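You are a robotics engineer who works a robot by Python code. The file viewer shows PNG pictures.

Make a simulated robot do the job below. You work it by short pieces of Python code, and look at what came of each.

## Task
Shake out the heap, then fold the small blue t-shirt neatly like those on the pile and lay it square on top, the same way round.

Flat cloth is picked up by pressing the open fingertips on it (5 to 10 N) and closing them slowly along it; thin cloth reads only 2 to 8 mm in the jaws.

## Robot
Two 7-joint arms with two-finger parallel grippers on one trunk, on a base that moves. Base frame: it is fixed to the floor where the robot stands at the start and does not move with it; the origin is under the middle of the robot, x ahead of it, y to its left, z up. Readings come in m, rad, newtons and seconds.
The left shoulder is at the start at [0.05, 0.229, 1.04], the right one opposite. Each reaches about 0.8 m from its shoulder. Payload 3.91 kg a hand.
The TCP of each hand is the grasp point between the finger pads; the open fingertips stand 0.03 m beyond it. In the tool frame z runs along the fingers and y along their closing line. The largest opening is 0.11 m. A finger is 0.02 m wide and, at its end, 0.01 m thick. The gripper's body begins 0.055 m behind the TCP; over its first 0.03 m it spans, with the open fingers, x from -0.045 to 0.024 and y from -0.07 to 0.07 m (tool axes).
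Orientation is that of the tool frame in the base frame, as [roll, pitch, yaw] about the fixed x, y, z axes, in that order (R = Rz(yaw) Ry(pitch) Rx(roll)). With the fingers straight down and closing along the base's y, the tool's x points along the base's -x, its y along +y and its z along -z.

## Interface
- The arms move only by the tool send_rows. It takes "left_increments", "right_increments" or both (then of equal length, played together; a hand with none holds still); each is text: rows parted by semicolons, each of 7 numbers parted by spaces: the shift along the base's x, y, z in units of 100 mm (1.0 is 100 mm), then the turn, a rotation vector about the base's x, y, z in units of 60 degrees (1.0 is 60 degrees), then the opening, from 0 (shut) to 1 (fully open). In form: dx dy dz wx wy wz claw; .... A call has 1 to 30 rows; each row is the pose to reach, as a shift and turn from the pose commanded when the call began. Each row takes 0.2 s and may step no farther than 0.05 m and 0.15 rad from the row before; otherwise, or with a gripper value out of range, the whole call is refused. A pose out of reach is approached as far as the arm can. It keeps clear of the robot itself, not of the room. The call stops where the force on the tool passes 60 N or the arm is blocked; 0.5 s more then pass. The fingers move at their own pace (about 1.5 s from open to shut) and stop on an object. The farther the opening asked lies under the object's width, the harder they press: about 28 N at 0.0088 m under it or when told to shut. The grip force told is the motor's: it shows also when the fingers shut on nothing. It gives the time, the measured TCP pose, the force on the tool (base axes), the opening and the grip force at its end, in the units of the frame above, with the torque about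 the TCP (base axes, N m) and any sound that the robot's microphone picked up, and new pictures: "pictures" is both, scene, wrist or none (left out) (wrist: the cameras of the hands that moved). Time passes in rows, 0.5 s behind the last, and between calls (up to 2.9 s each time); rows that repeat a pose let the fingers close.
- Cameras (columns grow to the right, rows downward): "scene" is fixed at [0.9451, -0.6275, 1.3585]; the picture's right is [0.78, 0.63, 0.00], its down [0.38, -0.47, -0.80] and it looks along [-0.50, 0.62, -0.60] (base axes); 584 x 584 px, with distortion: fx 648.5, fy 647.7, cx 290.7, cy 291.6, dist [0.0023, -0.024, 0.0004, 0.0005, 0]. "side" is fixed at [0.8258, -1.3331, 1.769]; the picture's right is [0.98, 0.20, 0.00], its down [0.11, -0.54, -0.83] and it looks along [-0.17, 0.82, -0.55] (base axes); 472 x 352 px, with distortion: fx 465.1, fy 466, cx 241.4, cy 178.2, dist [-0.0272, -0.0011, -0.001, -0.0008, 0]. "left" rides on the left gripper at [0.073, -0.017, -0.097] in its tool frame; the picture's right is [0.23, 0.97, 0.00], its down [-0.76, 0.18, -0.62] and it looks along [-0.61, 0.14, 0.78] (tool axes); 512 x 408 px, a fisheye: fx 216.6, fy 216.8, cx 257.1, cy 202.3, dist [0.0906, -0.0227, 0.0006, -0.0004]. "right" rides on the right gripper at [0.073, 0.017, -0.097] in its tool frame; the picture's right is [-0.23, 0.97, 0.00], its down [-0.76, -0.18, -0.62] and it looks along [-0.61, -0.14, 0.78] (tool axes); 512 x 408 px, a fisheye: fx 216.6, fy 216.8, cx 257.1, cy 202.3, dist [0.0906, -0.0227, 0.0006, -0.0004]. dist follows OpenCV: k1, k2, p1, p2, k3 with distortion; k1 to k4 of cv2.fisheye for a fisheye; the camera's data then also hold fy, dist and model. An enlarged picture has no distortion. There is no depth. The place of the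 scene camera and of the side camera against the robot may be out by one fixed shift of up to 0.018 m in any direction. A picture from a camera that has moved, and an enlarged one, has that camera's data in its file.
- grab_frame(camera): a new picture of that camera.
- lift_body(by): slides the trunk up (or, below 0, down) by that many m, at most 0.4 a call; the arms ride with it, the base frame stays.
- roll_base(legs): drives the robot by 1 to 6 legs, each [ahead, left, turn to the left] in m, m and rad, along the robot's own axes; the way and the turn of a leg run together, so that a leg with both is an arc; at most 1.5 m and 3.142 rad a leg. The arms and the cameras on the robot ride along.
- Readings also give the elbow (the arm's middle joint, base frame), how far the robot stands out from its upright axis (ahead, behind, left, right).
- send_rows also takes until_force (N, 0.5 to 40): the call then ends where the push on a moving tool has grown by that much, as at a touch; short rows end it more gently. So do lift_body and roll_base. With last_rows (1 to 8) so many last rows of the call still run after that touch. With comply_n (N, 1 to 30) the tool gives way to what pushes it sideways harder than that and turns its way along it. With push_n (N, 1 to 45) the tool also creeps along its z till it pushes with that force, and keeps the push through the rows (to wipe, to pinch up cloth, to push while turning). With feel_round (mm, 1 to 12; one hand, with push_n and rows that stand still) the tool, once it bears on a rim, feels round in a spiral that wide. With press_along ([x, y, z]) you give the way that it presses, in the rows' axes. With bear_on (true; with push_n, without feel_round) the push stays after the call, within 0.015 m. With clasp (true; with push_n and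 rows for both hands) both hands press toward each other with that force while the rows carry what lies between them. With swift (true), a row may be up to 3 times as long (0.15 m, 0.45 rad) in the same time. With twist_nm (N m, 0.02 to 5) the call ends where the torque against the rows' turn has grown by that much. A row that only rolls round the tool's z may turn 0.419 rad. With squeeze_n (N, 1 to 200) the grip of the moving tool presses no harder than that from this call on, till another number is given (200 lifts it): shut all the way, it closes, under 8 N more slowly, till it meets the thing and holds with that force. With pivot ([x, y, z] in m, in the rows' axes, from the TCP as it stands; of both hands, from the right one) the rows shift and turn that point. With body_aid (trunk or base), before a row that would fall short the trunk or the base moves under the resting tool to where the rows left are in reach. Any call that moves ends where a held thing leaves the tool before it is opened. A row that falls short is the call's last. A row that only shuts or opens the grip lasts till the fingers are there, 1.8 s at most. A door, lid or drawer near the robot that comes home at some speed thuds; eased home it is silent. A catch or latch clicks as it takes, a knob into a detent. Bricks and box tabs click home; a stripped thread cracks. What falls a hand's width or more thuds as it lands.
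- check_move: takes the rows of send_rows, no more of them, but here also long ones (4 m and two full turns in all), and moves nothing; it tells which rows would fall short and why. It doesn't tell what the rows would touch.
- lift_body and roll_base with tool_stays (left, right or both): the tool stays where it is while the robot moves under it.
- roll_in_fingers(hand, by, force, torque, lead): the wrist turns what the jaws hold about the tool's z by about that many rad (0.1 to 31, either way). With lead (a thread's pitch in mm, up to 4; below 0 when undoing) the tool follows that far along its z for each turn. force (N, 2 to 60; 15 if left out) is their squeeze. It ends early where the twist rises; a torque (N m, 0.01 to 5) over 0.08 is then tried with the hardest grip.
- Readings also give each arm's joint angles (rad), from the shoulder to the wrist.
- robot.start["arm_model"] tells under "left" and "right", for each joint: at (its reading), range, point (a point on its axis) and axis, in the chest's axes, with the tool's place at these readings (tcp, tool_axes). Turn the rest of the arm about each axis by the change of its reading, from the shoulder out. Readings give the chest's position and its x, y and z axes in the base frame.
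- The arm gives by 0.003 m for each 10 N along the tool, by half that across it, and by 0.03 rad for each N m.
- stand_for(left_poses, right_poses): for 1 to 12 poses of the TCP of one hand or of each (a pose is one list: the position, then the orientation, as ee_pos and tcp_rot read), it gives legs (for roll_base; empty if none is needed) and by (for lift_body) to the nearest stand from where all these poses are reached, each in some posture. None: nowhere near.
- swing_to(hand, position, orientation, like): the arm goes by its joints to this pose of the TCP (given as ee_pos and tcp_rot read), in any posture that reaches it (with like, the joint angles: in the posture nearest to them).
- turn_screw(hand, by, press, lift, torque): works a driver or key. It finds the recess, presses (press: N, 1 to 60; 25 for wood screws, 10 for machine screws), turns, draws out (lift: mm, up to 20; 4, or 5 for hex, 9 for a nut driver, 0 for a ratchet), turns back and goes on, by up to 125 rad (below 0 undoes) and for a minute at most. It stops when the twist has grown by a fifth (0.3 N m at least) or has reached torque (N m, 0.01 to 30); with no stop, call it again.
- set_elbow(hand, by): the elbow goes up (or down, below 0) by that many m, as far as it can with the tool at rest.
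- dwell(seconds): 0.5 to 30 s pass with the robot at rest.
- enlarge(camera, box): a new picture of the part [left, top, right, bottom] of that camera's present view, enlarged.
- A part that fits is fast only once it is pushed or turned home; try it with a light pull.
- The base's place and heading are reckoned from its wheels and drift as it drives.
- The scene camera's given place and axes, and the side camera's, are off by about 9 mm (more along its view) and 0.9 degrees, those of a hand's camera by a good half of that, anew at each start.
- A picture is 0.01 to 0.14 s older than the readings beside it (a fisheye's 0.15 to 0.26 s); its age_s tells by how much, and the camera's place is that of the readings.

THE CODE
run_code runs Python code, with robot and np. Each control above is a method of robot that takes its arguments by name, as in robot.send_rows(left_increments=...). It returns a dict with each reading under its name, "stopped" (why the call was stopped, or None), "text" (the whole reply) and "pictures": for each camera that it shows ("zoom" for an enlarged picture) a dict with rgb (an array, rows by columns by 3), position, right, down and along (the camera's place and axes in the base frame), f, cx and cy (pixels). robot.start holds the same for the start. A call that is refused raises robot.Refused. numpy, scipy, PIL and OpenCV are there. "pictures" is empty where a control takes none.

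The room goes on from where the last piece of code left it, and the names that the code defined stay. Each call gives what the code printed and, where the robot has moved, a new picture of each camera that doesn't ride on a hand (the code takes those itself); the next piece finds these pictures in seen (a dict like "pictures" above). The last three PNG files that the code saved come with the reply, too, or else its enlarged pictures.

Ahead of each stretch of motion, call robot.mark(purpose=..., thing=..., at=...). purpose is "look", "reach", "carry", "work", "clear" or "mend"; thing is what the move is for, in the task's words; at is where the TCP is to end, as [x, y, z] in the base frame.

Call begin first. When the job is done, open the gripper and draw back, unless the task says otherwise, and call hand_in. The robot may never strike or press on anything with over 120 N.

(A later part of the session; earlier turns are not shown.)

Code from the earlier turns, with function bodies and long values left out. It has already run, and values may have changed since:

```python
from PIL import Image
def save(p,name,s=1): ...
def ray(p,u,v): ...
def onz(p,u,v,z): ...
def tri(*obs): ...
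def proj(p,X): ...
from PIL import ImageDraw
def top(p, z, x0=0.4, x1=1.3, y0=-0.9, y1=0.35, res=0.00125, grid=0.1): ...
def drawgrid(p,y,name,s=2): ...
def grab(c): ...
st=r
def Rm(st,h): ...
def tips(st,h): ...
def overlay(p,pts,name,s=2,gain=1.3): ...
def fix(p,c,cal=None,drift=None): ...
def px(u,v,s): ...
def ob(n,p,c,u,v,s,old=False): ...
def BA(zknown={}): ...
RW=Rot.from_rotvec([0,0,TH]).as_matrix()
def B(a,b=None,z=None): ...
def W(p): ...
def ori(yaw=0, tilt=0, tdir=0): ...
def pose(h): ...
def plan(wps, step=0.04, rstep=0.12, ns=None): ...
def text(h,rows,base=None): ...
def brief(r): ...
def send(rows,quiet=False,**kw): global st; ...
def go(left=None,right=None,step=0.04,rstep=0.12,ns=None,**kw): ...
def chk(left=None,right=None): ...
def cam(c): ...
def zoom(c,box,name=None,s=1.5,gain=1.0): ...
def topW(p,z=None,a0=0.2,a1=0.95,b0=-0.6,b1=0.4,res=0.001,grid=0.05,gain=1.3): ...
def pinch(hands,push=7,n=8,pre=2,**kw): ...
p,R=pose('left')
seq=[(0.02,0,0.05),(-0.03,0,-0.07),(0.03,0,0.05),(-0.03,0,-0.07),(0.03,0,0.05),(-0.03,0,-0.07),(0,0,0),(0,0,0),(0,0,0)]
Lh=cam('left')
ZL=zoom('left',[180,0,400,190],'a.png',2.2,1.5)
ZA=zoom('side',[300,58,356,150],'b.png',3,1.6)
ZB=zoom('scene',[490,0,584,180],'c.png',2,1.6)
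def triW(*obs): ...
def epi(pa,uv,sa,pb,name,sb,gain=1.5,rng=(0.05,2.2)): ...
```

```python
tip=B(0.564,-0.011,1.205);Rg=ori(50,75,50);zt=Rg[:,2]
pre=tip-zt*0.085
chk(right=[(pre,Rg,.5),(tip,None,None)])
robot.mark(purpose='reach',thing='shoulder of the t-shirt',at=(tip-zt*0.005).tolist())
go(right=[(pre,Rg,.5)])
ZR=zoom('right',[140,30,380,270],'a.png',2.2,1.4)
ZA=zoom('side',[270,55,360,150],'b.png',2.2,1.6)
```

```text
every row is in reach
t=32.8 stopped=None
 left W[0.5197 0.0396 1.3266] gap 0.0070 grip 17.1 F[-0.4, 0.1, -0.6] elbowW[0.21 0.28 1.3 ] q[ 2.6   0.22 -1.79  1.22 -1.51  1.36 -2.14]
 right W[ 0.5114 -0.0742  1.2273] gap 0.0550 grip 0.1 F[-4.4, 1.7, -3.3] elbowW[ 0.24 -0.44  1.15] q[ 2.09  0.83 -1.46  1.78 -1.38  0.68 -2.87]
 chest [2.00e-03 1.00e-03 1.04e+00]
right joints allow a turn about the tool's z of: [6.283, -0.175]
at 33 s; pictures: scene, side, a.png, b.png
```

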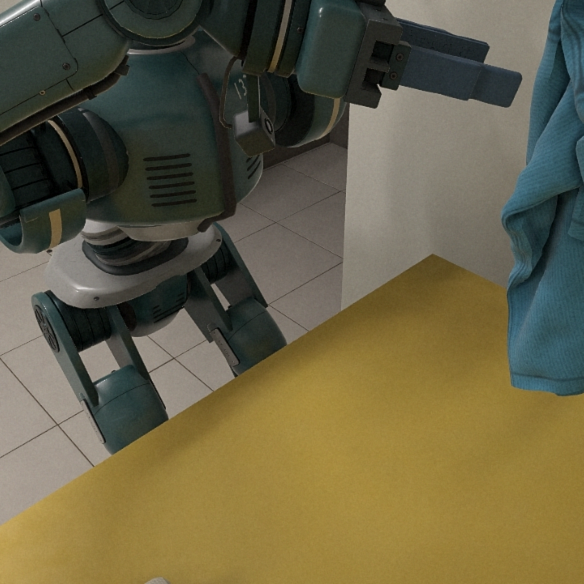

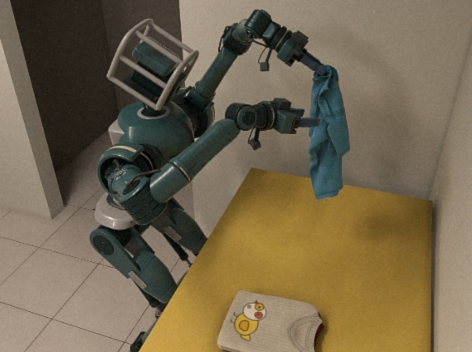

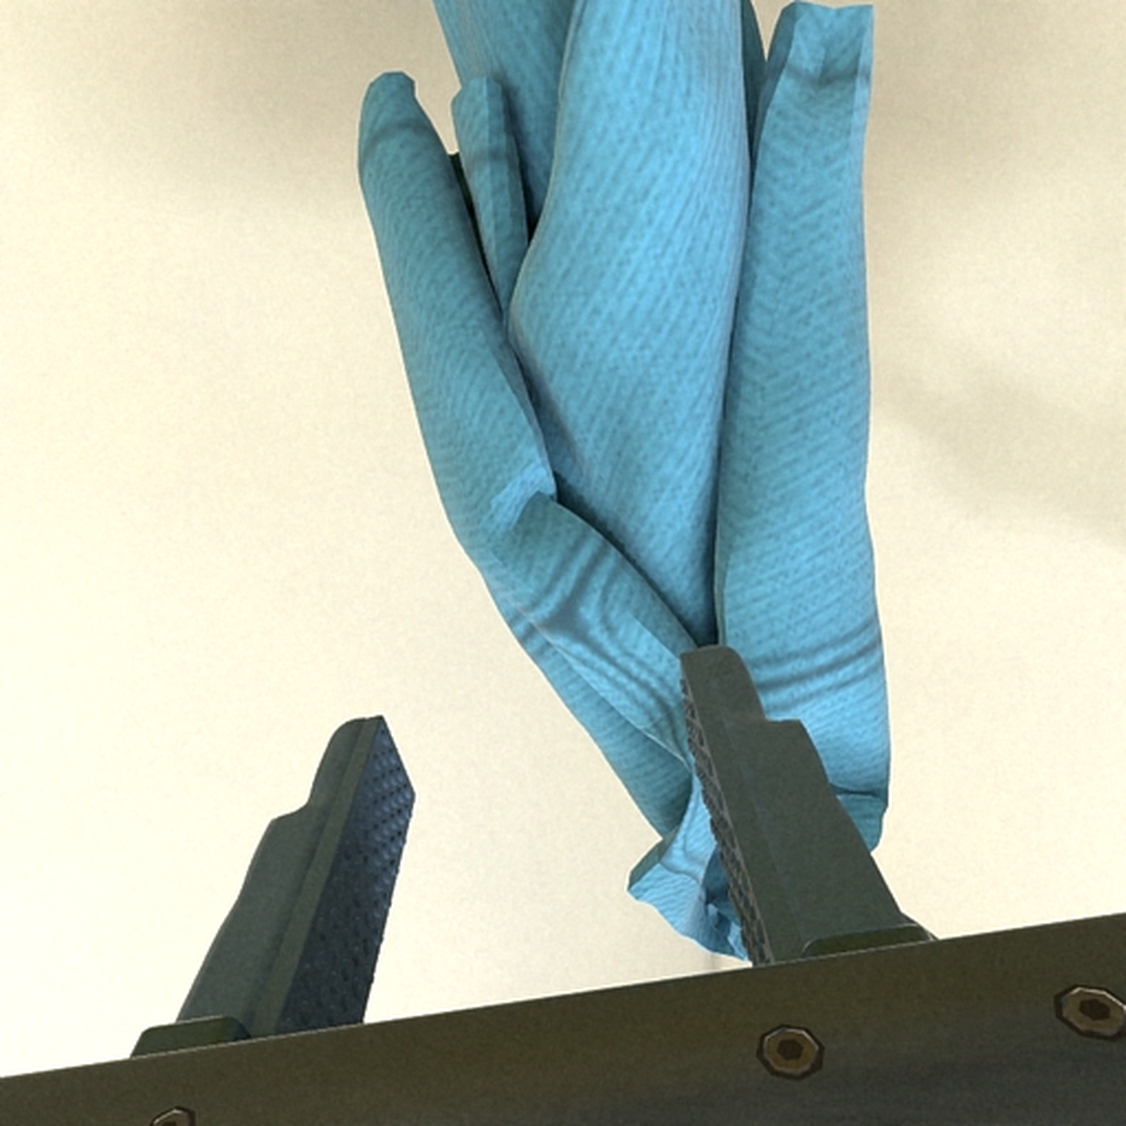

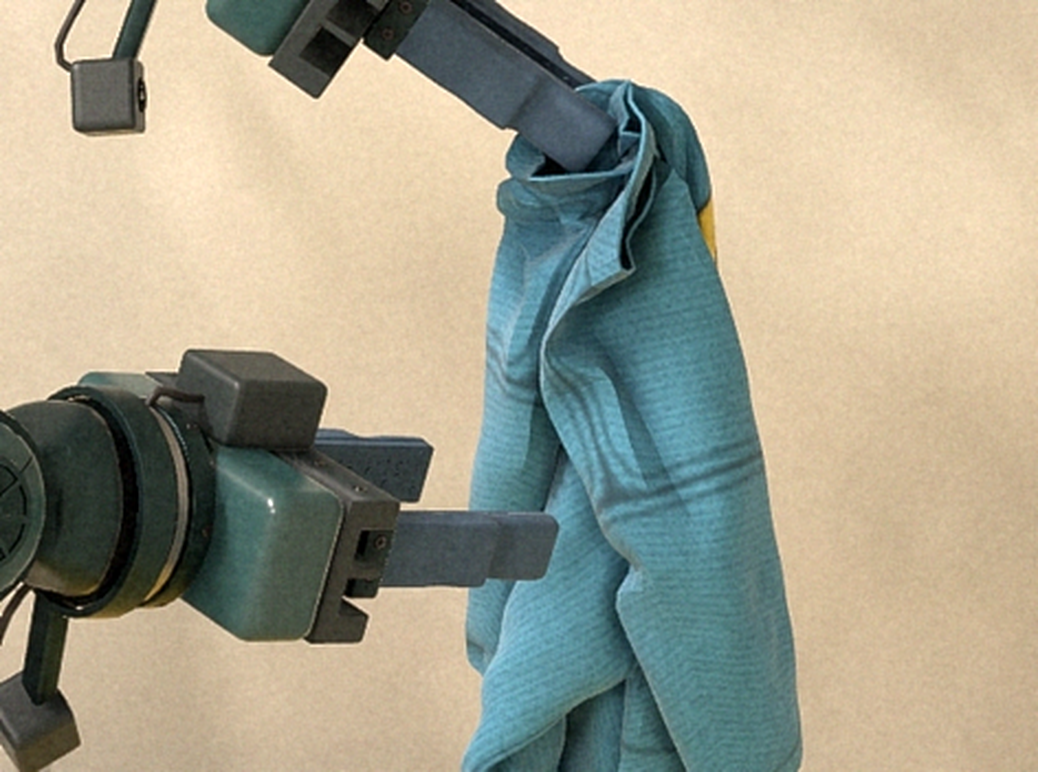

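```python
print(triW((ZR,570,622,2.2),(ZA,614,497,2.2)))
print('neck',triW((ZR,629,888,2.2),(ZA,631,272,2.2)))
print('notch',triW((ZR,550,490,2.2),(ZA,617,600,2.2)))
print('cuff',triW((ZR,385,75,2.2),(ZA,700,770,2.2)))
def toolc(h,P):
    p,R=pose(h);return ((np.asarray(P)-p)@R).round(4)
J=B(triW((ZR,570,622,2.2),(ZA,614,497,2.2))[0]);print(toolc('right',J))
p,R=pose('right')
pts=[J]+[J+R[:,2]*0.025+R[:,1]*s for s in(-0.025,0.025)]+[J+R[:,2]*0.025]
overlay(ZR,pts,'a.png',2.0,1.4)
```

```text
(array([ 0.5644, -0.0046,  1.2077]), [0.0022, 0.0022])
neck (array([ 0.5619, -0.0047,  1.2862]), [0.0011, 0.0011])
notch (array([ 0.5678, -0.0019,  1.1729]), [0.0064, 0.0064])
cuff (array([0.6029, 0.0165, 1.0868]), [0.0075, 0.0075])
[-0.0041  0.0043  0.0895]
at 33 s; pictures: a.png
```

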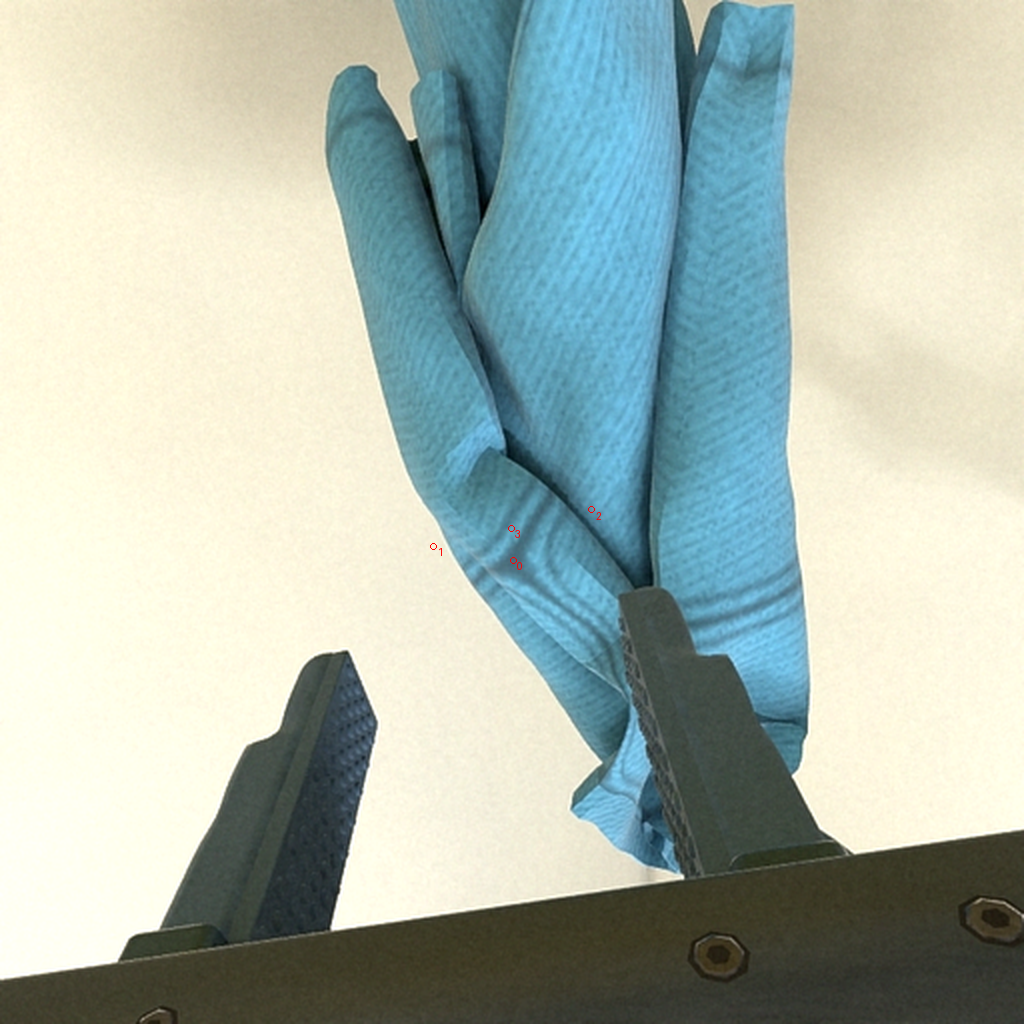

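```python
p,R=pose('right')
G=J-R[:,2]*0.004+R[:,0]*0.003
go(right=[(G,R,.5)],step=0.025,quiet=True)
ZR=zoom('right',[140,30,380,270],'a.png',1.6,1.4)
go(right=[(G,R,.3),(G,R,.15),(G,R,0)])
ZR=zoom('right',[140,30,380,270],'b.png',1.6,1.4)
ZA=zoom('side',[270,55,360,150],'c.png',2.2,1.6)
```

```text
t=36.6 stopped=None
 left W[0.5199 0.0397 1.3265] gap 0.0070 grip 17.1 F[0.1, -0.1, -0.4] elbowW[0.21 0.28 1.3 ] q[ 2.6   0.22 -1.78  1.22 -1.51  1.36 -2.15]
 right W[ 0.5614 -0.0081  1.2066] gap 0.0027 grip 28.0 F[-4.1, 1.6, -3.4] elbowW[ 0.29 -0.39  1.16] q[ 2.06  0.6  -1.54  1.59 -1.48  0.58 -2.82]
 chest [2.000e-03 1.000e-03 1.039e+00]
right joints allow a turn about the tool's z of: [6.283, -0.175]
at 37 s; pictures: scene, side, a.png, b.png, c.png
```

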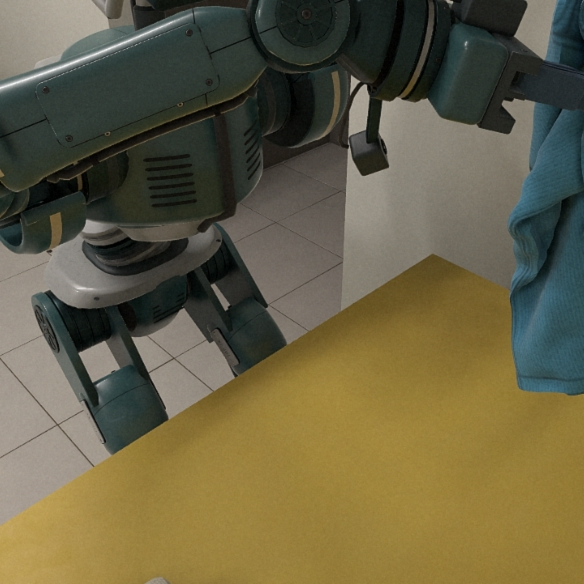

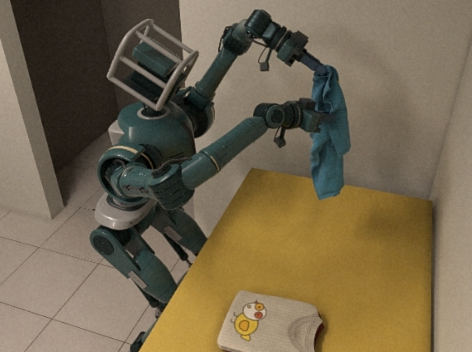

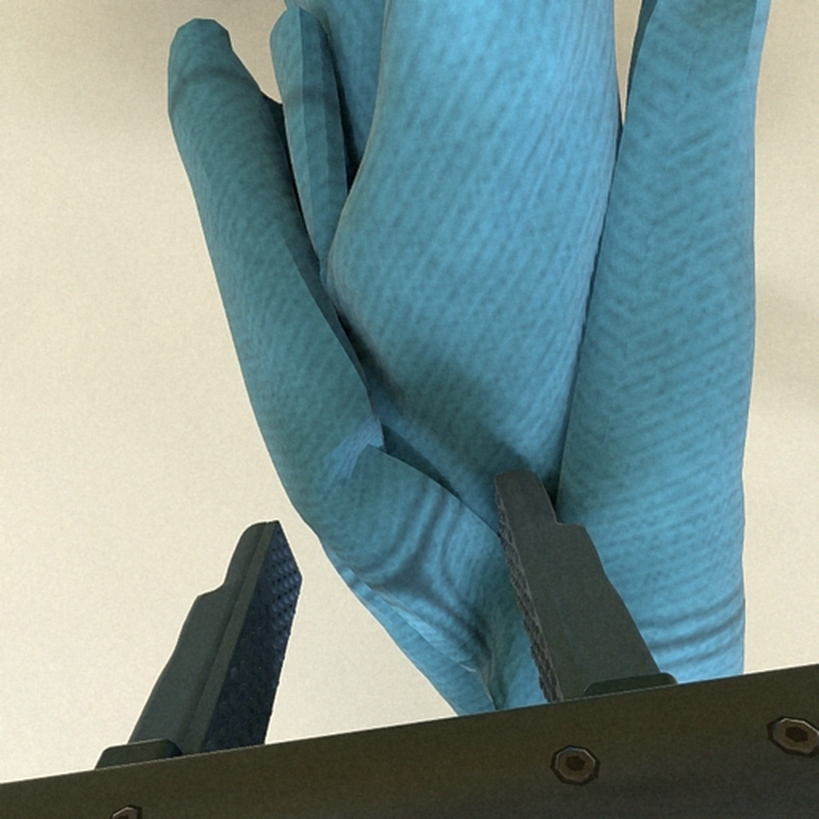

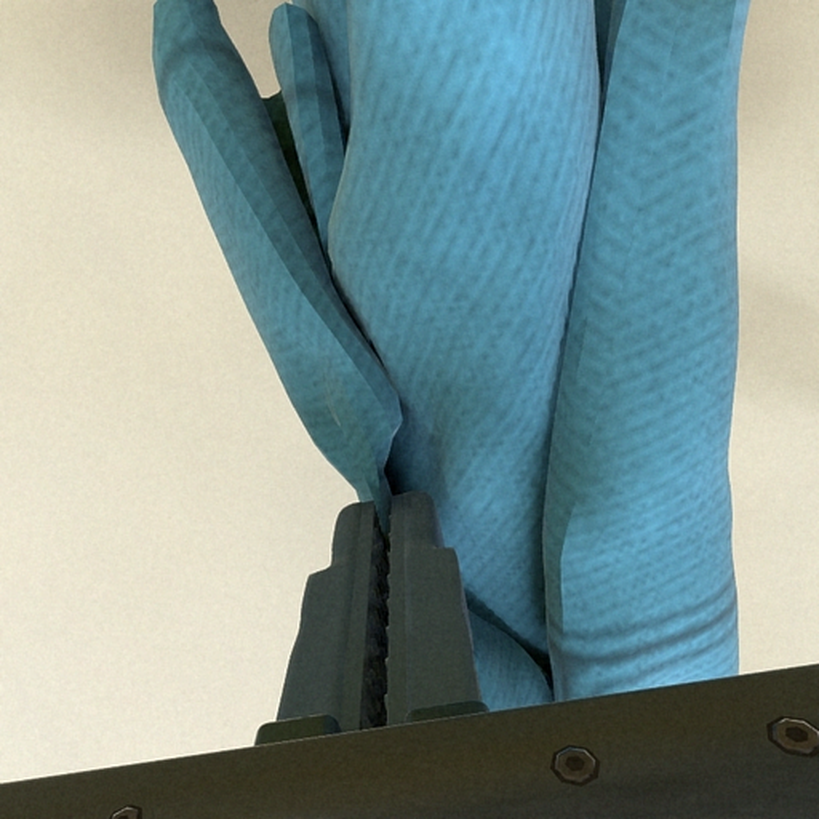

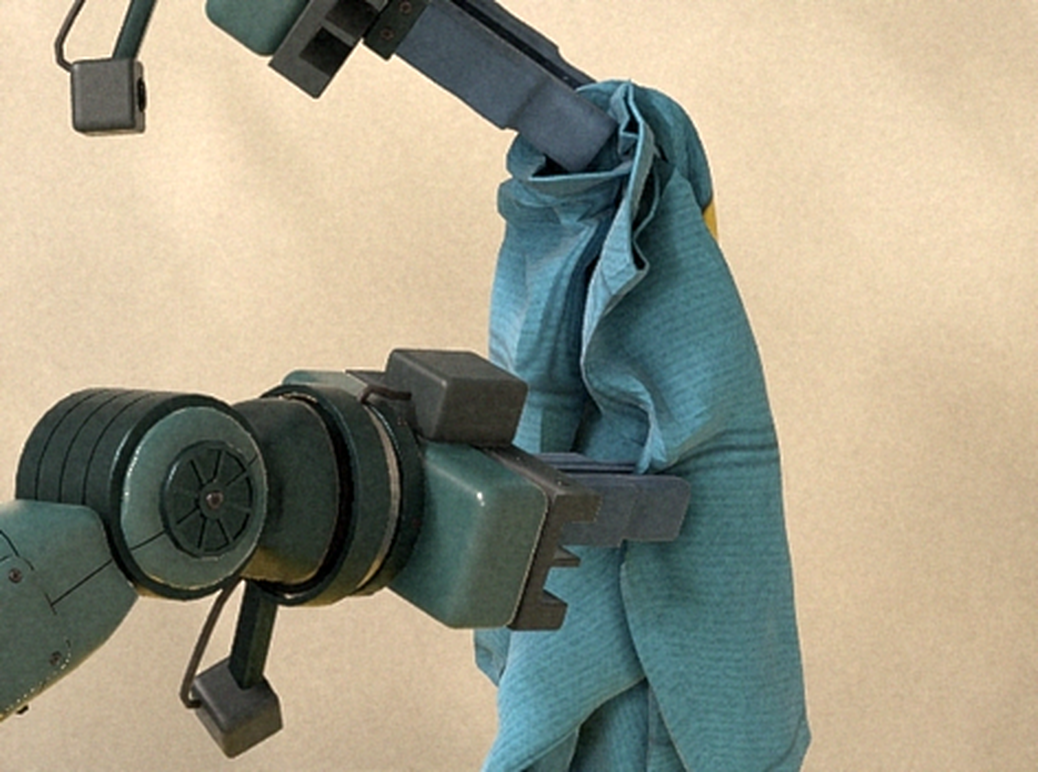

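```python
def tcp(tipW,R,d=0.022): return B(*tipW)-R[:,2]*d
Rr1=ori(50,50,50);Rl1=ori(-25,65,-25)
r1=tcp((0.54,-0.05,1.27),Rr1);l1=tcp((0.60,0.055,1.26),Rl1)
Rl2=ori(-35,60,-35);l2=l1-Rl1[:,2]*0.08;l3=B(0.40,0.24,1.05)
Rr2=ori(-30,48,55);Rr3=ori(-120,58,60)
r2=tcp((0.51,-0.06,1.31),Rr2);r3=tcp((0.48,-0.05,1.34),Rr3)
chk(left=[(l1,Rl1,0),(l2,None,.5),(l3,Rl2,.5),(l3,None,.5)],right=[(r1,Rr1,0),(r1,None,0),(r2,Rr2,0),(r3,Rr3,0)])
```

```text
right hand would fall short: row 1, 2 (row 1: joint 7 at its end (1 is at the shoulder); short by 0.022 m and 0.105 rad; another posture of the arm reaches the last pose; with body_aid the robot looks for a place from which the rows are in reach)
at 37 s; pictures: scene, side
```

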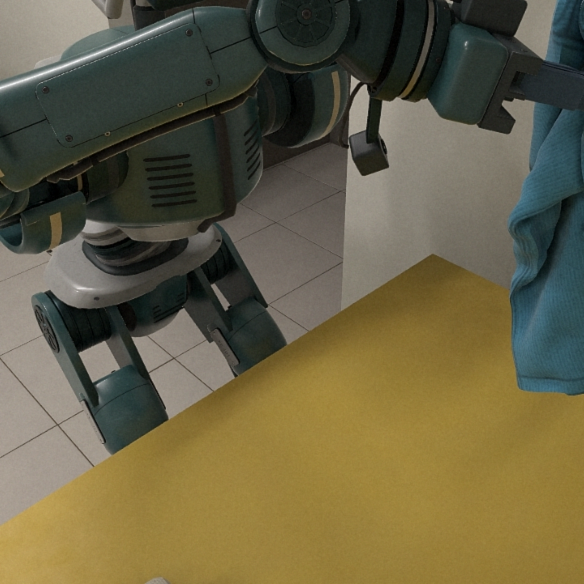

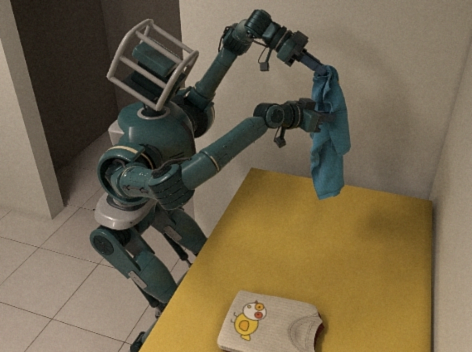

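```python
Rr1=ori(28,55,50);r1=tcp((0.54,-0.05,1.27),Rr1)
res=robot.check_move(right_increments=text('right',[(r1,Rr1,0),(r2,Rr2,0),(r3,Rr3,0)]))['text'];print(res)
if 'every row' in res:
    robot.mark(purpose='work',thing='shake out the t-shirt: hand it over to the shoulder grip',at=r3.tolist())
    go(left=[(l1,Rl1,0)],right=[(r1,Rr1,0)],quiet=True)
    go(left=[(l1,Rl1,.45)],quiet=True)
    go(left=[(l2,None,.5),(B(0.43,0.20,1.18),None,.5),(l3,Rl2,.5)],right=[(r1,Rr1,0),(r2,Rr2,0),(r3,Rr3,0)])
    ZA=zoom('side',[230,50,400,230],'a.png',2.4,1.5)
    save(cam('left'),'l.png',2);save(cam('right'),'r.png',1.5)
```

```text
every row is in reach
t=43.6 stopped=stopped in row 13 (left hand): the arm was blocked; the commanded pose is now the measured one
 left W[0.4358 0.1788 1.2006] gap 0.0535 grip 0.1 F[-0.3, -0.1, 0.8] elbowW[0.15 0.5  1.16] q[ 2.49  1.11 -1.7   2.12 -1.56  1.05 -2.39]
 right W[ 0.5038 -0.0785  1.3204] gap 0.0027 grip 27.8 F[-2.1, 1.1, -3.2] elbowW[ 0.25 -0.34  1.25] q[ 2.39  0.43 -1.54  1.04 -0.94  1.39 -1.96]
 chest [ 1.000e-03 -4.000e-03  1.039e+00]
left joints allow a turn about the tool's z of: [0.524, -5.411]
right joints allow a turn about the tool's z of: [5.411, -1.047]
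the left forearm leant on something, up to 70 N
hardest press of base, trunk or arm so far: 67 N
stops so far: 1
stopped in row 13 (left hand): the arm was blocked; the commanded pose is now the measured one
at 46 s; hardest press of base, trunk or arm so far: 67 N; pictures: scene, side, a.png, l.png, r.png
```

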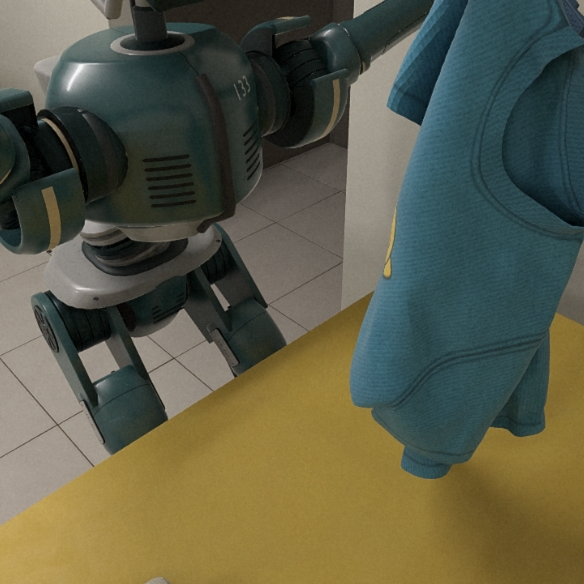

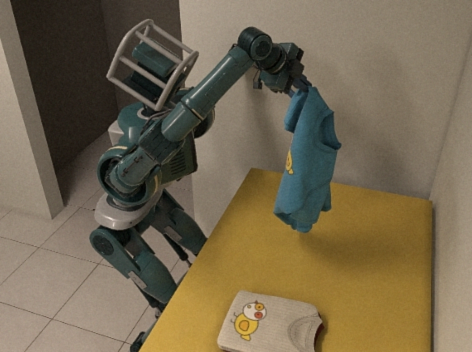

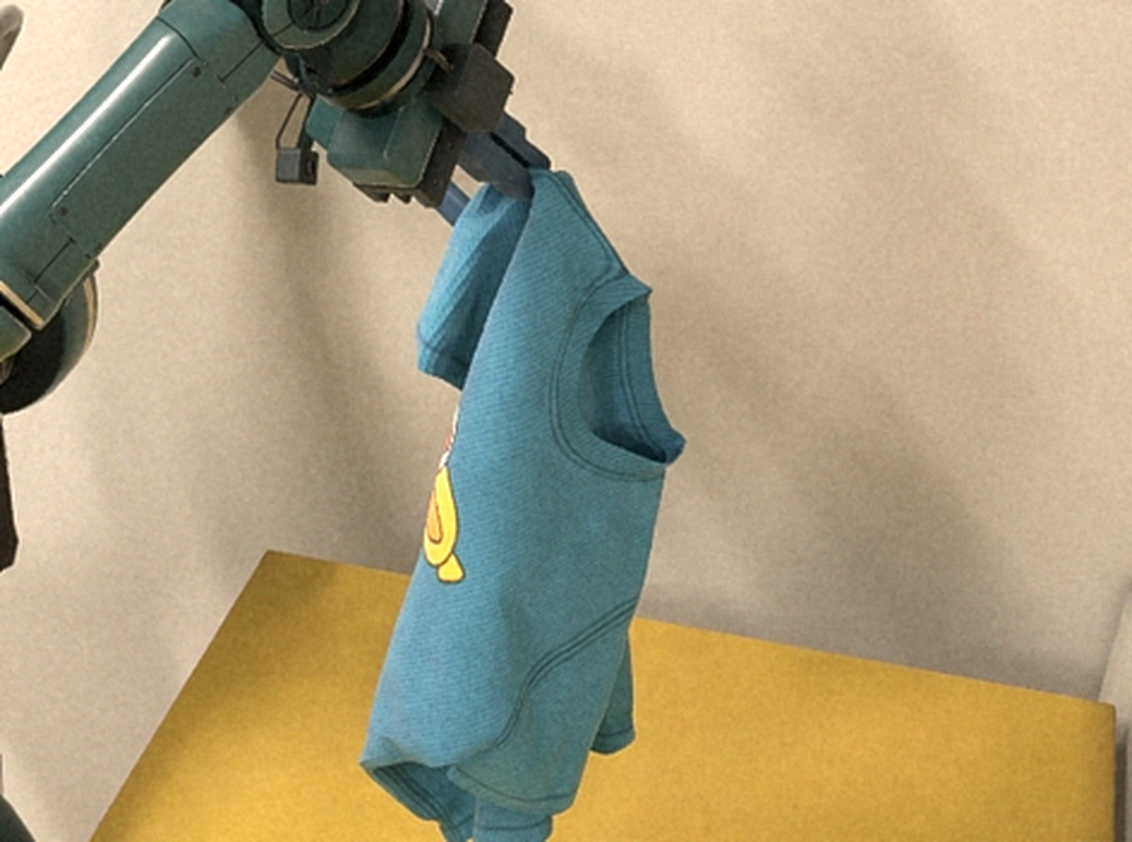

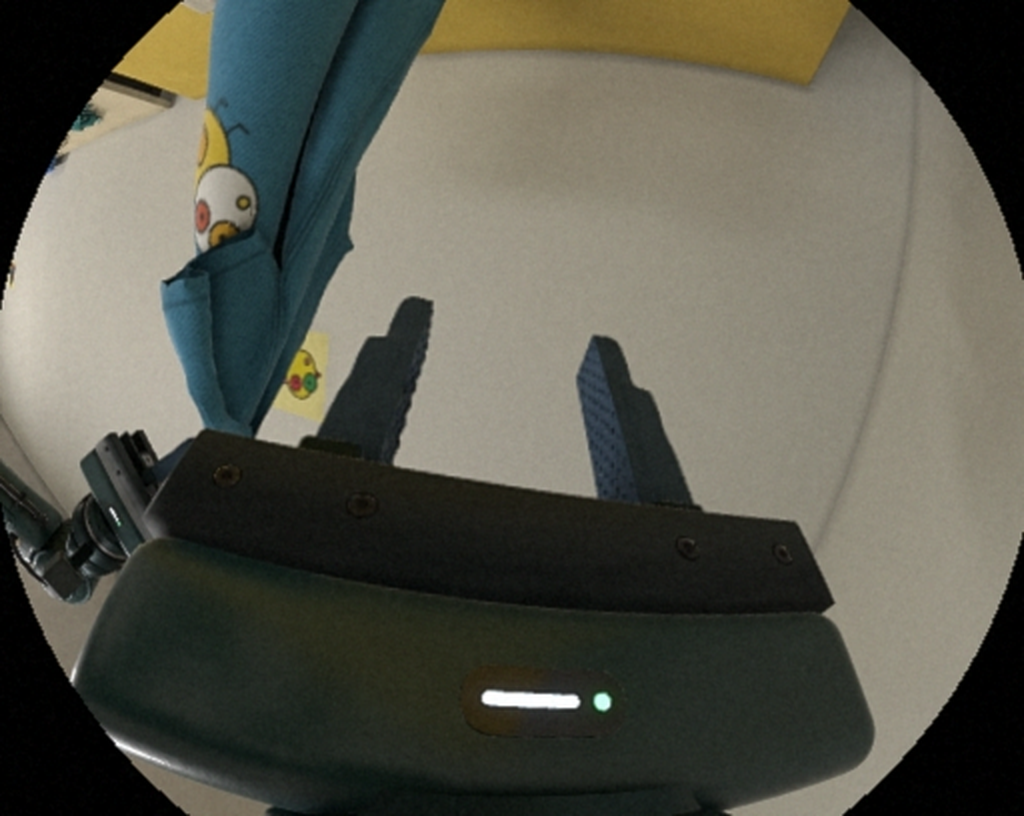

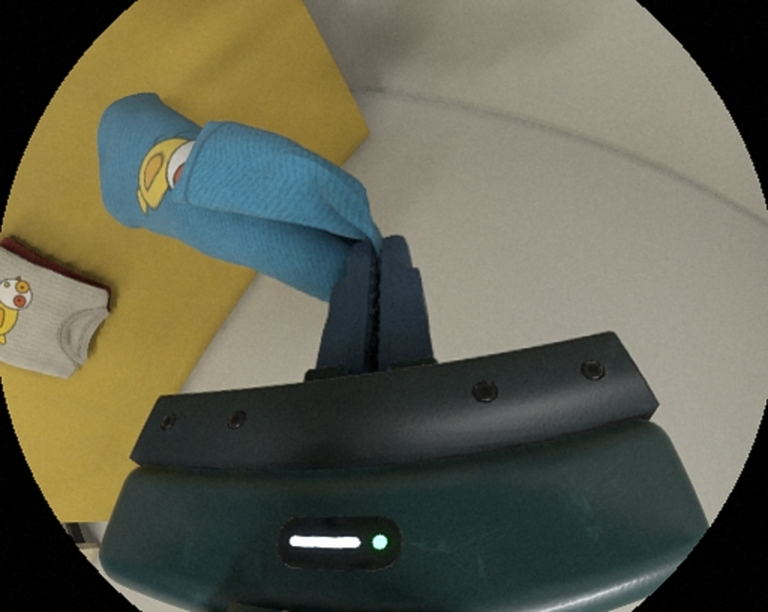

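```python
robot.mark(purpose='mend',thing='left elbow off the wall',at=(np.array(st['left_ee_pos'])+RW@np.array([0.03,-0.09,0])).tolist())
st=robot.roll_base(legs=[[0.03,-0.09,0]]);brief(st);print(st['robot x, y, heading'])
ZA=zoom('side',[230,70,400,270],'a.png',2.4,1.5)
save(cam('left'),'l.png',2)
```

```text
t=48.0 stopped=None
 left W[0.4678 0.083  1.2004] gap 0.0535 grip 0.0 F[-0.4, 0.2, 0.2] elbowW[0.19 0.4  1.17] q[ 2.49  1.08 -1.69  2.12 -1.58  1.05 -2.35]
 right W[ 0.5359 -0.1617  1.3199] gap 0.0027 grip 27.8 F[-2.5, 1.0, -3.5] elbowW[ 0.28 -0.43  1.25] q[ 2.39  0.43 -1.54  1.04 -0.94  1.39 -1.96]
 chest [ 0.033 -0.089  1.039]
the left forearm leant on something, up to 51 N
hardest press of base, trunk or arm so far: 67 N
stops so far: 1
[0.2923, -0.1804, -0.131]
at 49 s; hardest press of base, trunk or arm so far: 67 N; pictures: scene, side, a.png, l.png
```

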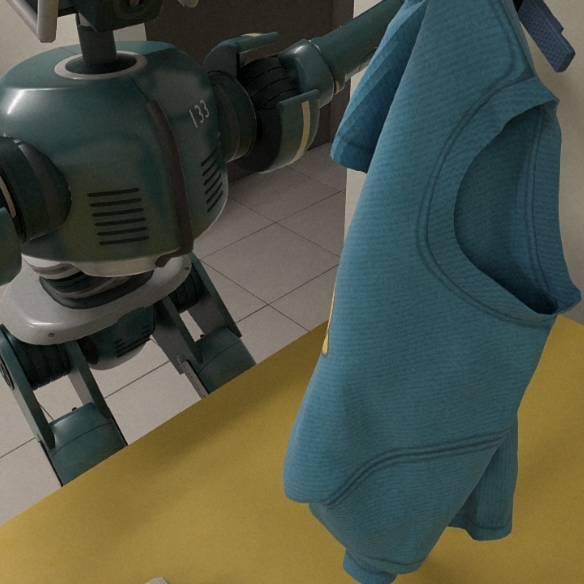

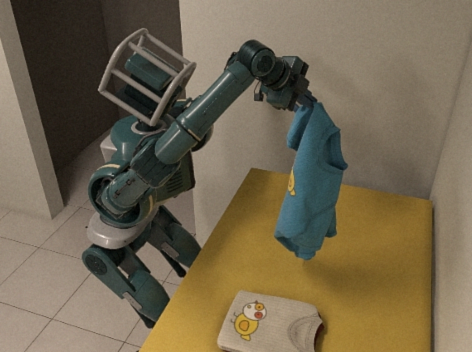

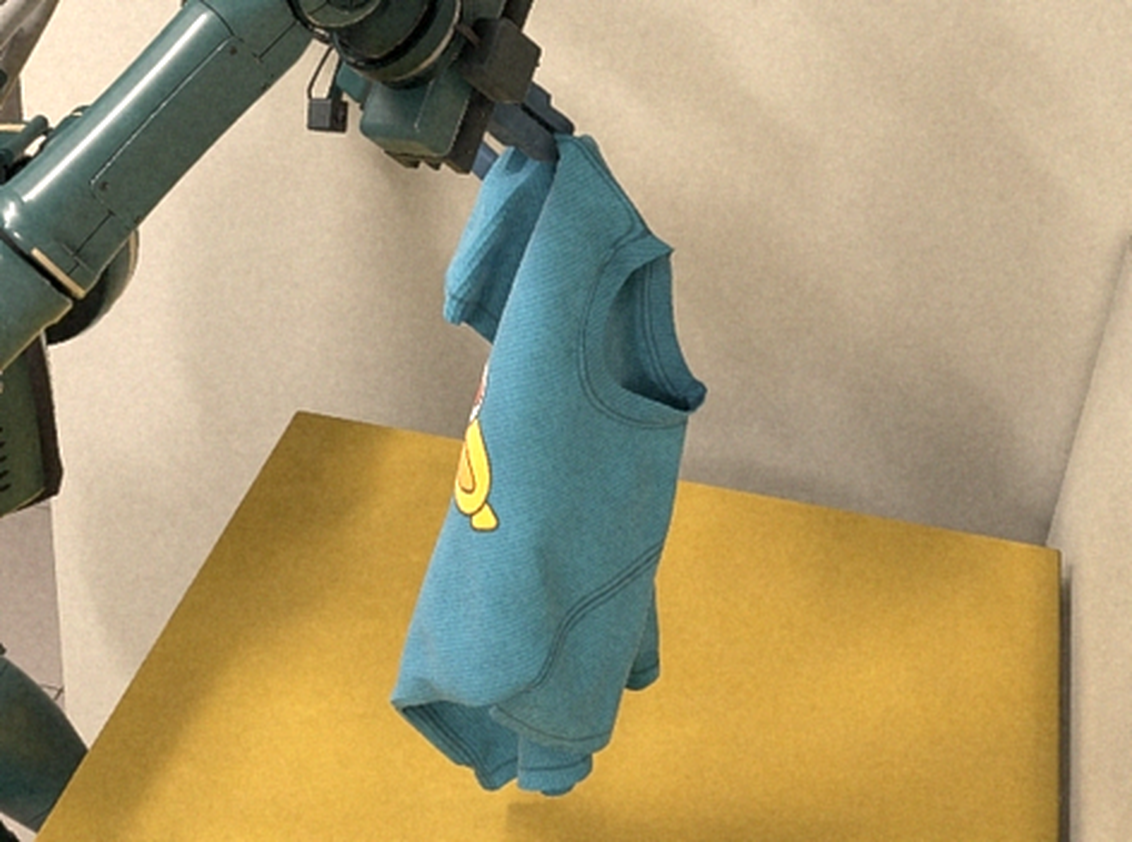

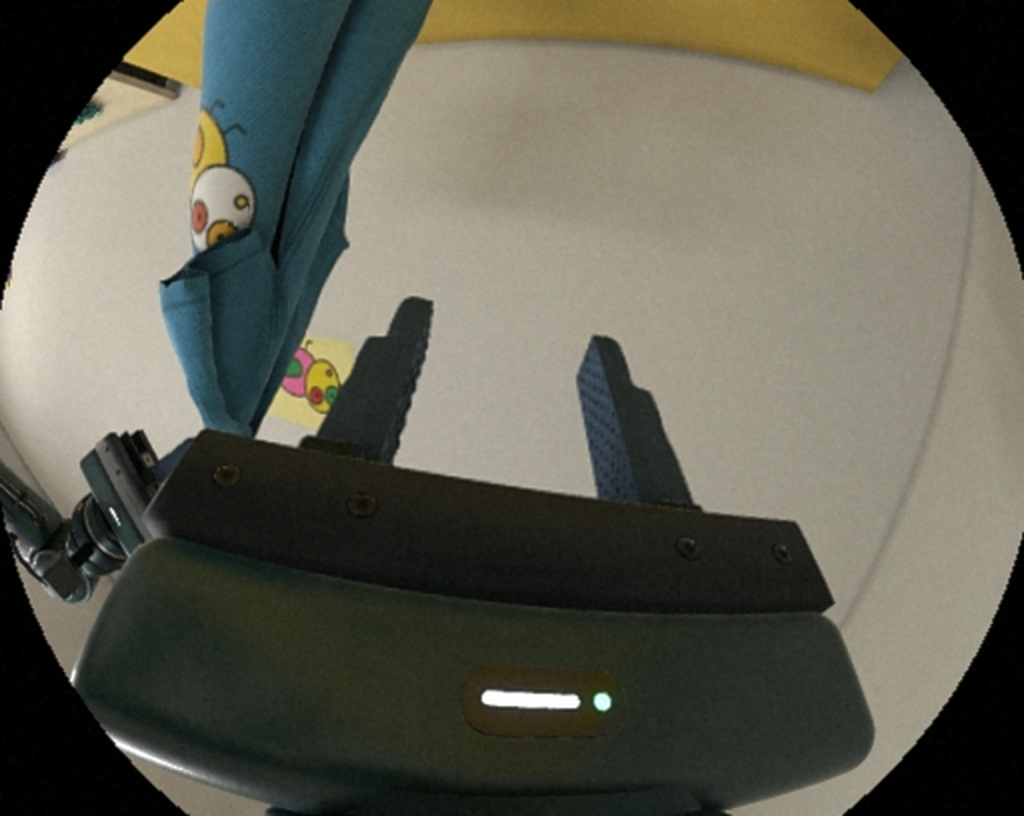

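```python
ZS=zoom('scene',[400,400,560,584],'a.png',1.6,1.7)
ZA=zoom('side',[295,200,355,265],'b.png',2.2,1.7)
ZR=zoom('right',[40,20,280,200],'c.png',2,1.4)
```

```text
at 53 s; hardest press of base, trunk or arm so far: 67 N; pictures: a.png, b.png, c.png
```

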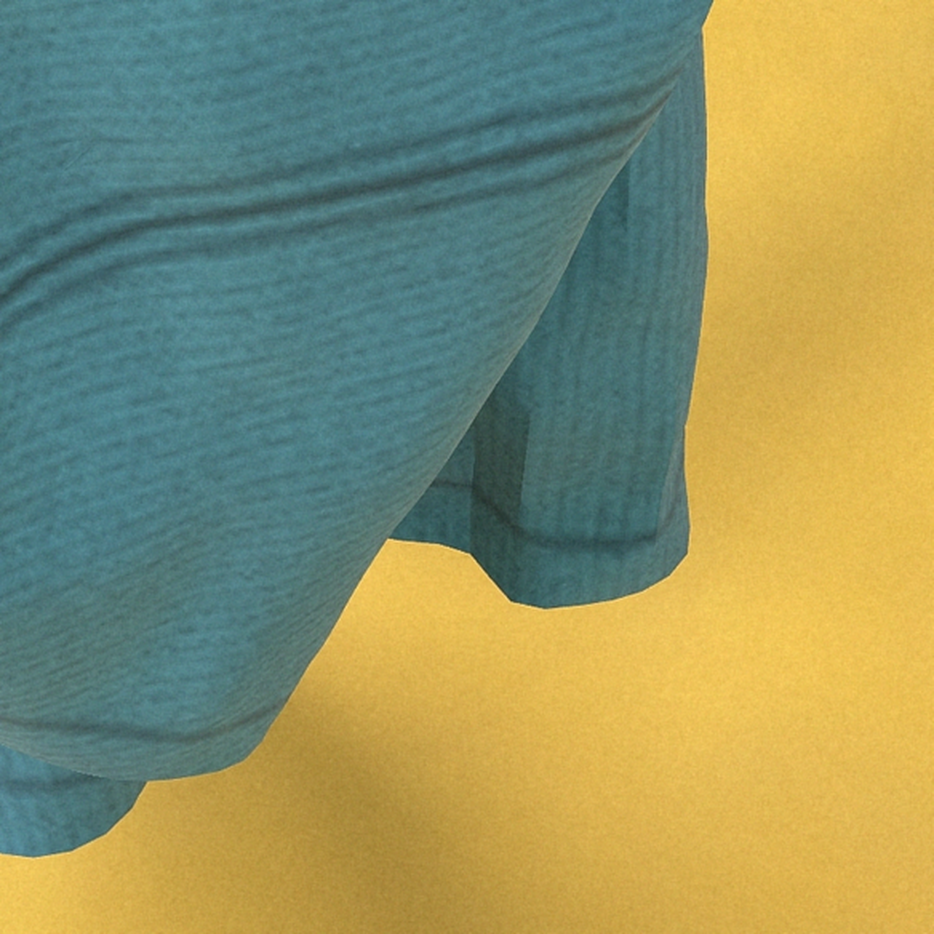

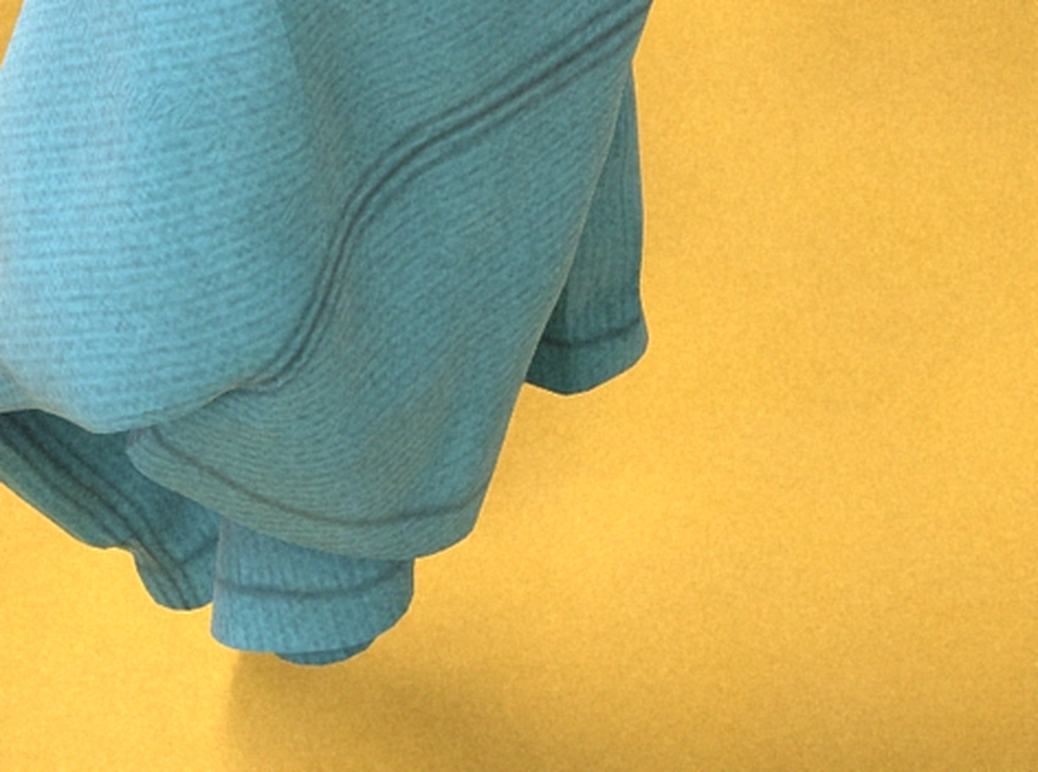

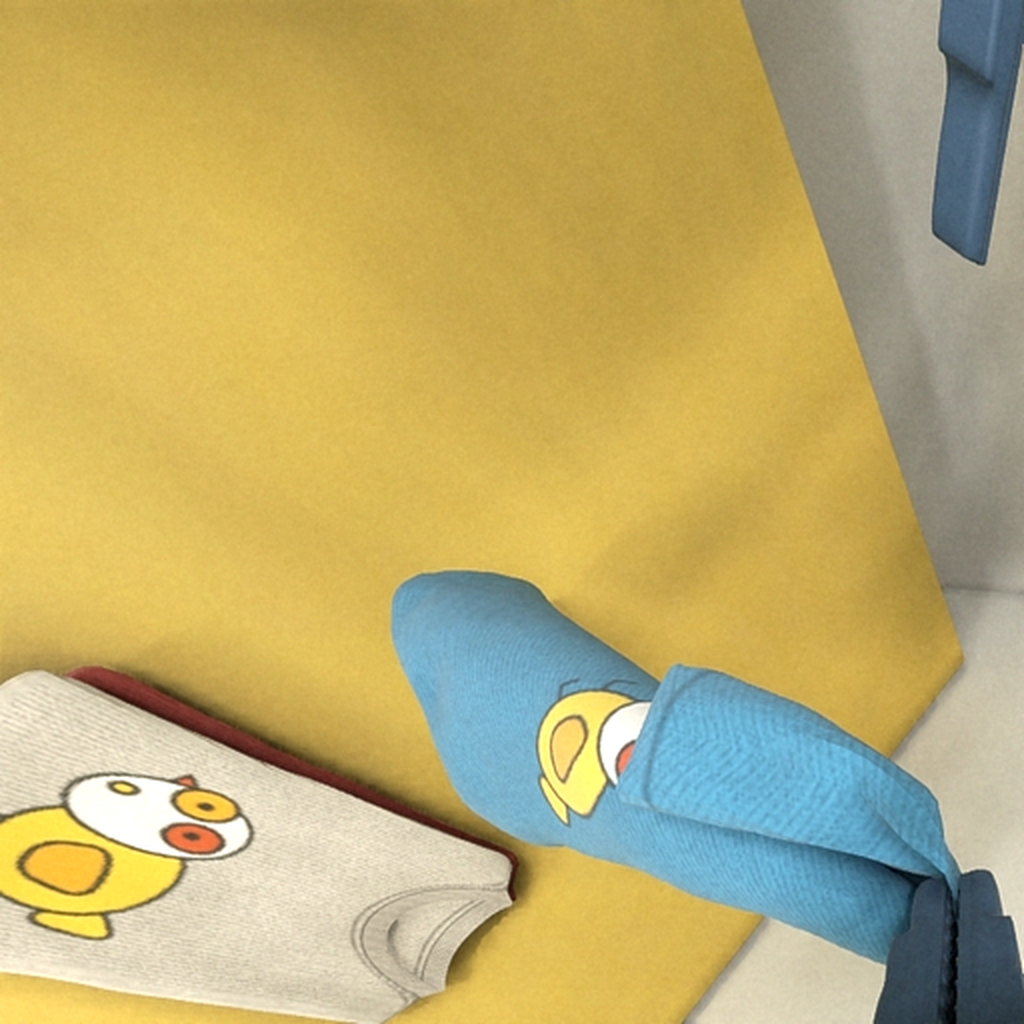

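```python
print('hem right sil',triW((ZS,688,550,1.6),(ZA,647,345,2.2)))
print('hem low',triW((ZS,530,606,1.6),(ZA,565,394,2.2)))
print('left shoulder',triW((ZS,690,70,1.6),(ZA,640,15,2.2)))
Lh=cam('left')
epi(ZA,[(647,345),(565,394),(640,15)],2.2,Lh,'a.png',2,rng=(1.0,1.9))
```

```text
hem right sil (array([ 0.6383, -0.0838,  0.8907]), [0.0004, 0.0004])
hem low (array([ 0.6241, -0.1112,  0.8917]), [0.0016, 0.0016])
left shoulder (array([ 0.625 , -0.1047,  1.0071]), [0.0036, 0.0036])
at 53 s; hardest press of base, trunk or arm so far: 67 N; pictures: a.png
```

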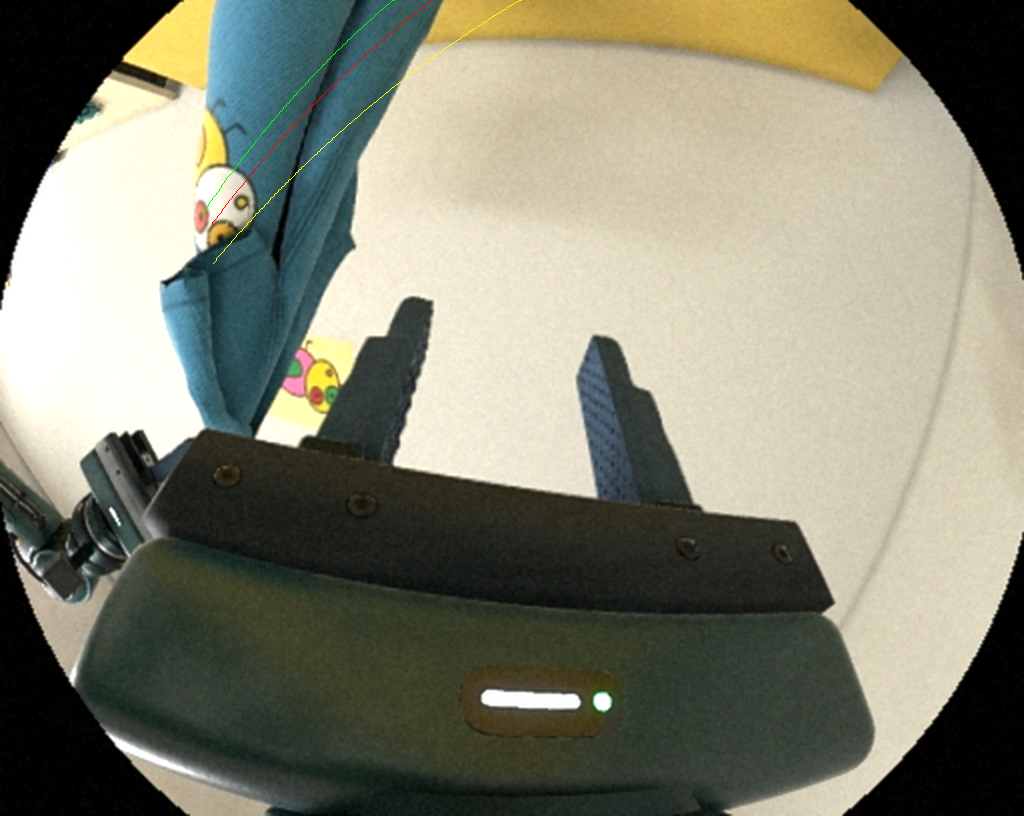

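```python
Rl=ori(-62,72,-62);tgt=B(0.625,-0.075,0.905);pre=tgt-Rl[:,2]*0.12
chk(left=[(pre,Rl,.5),(tgt,None,None)])
robot.mark(purpose='reach',thing='hem corner of the t-shirt',at=tgt.tolist())
go(left=[(pre,Rl,.5)])
ZL=zoom('left',[130,20,400,290],'a.png',2.2,1.5)
ZS=zoom('scene',[400,380,584,584],'b.png',1.4,1.7)
```

```text
left hand would fall short: row 1, 2 (row 1: joint 7 at its end (1 is at the shoulder); short by 0.081 m and 0.192 rad; another posture of the arm reaches the last pose; with body_aid the robot looks for a place from which the rows are in reach)
t=54.6 stopped=None
 left W[0.541  0.0405 1.0177] gap 0.0535 grip 0.0 F[0.2, 0.4, 0.1] elbowW[0.24 0.41 1.07] q[ 1.76  1.12 -1.64  2.05 -1.57  0.4  -3.01]
 right W[ 0.5359 -0.1625  1.3198] gap 0.0027 grip 28.4 F[-2.9, 0.7, -3.2] elbowW[ 0.28 -0.43  1.25] q[ 2.39  0.43 -1.54  1.04 -0.94  1.39 -1.96]
 chest [ 0.033 -0.09   1.04 ]
left hand out of reach, approached as far as the arm can: row 6 (row 6: joint 7 at its end (1 is at the shoulder); short by 0.012 m and 0.035 rad)
left joints allow a turn about the tool's z of: [0.0, -5.934]
hardest press of base, trunk or arm so far: 67 N
stops so far: 1
at 55 s; hardest press of base, trunk or arm so far: 67 N; pictures: scene, side, a.png, b.png
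```

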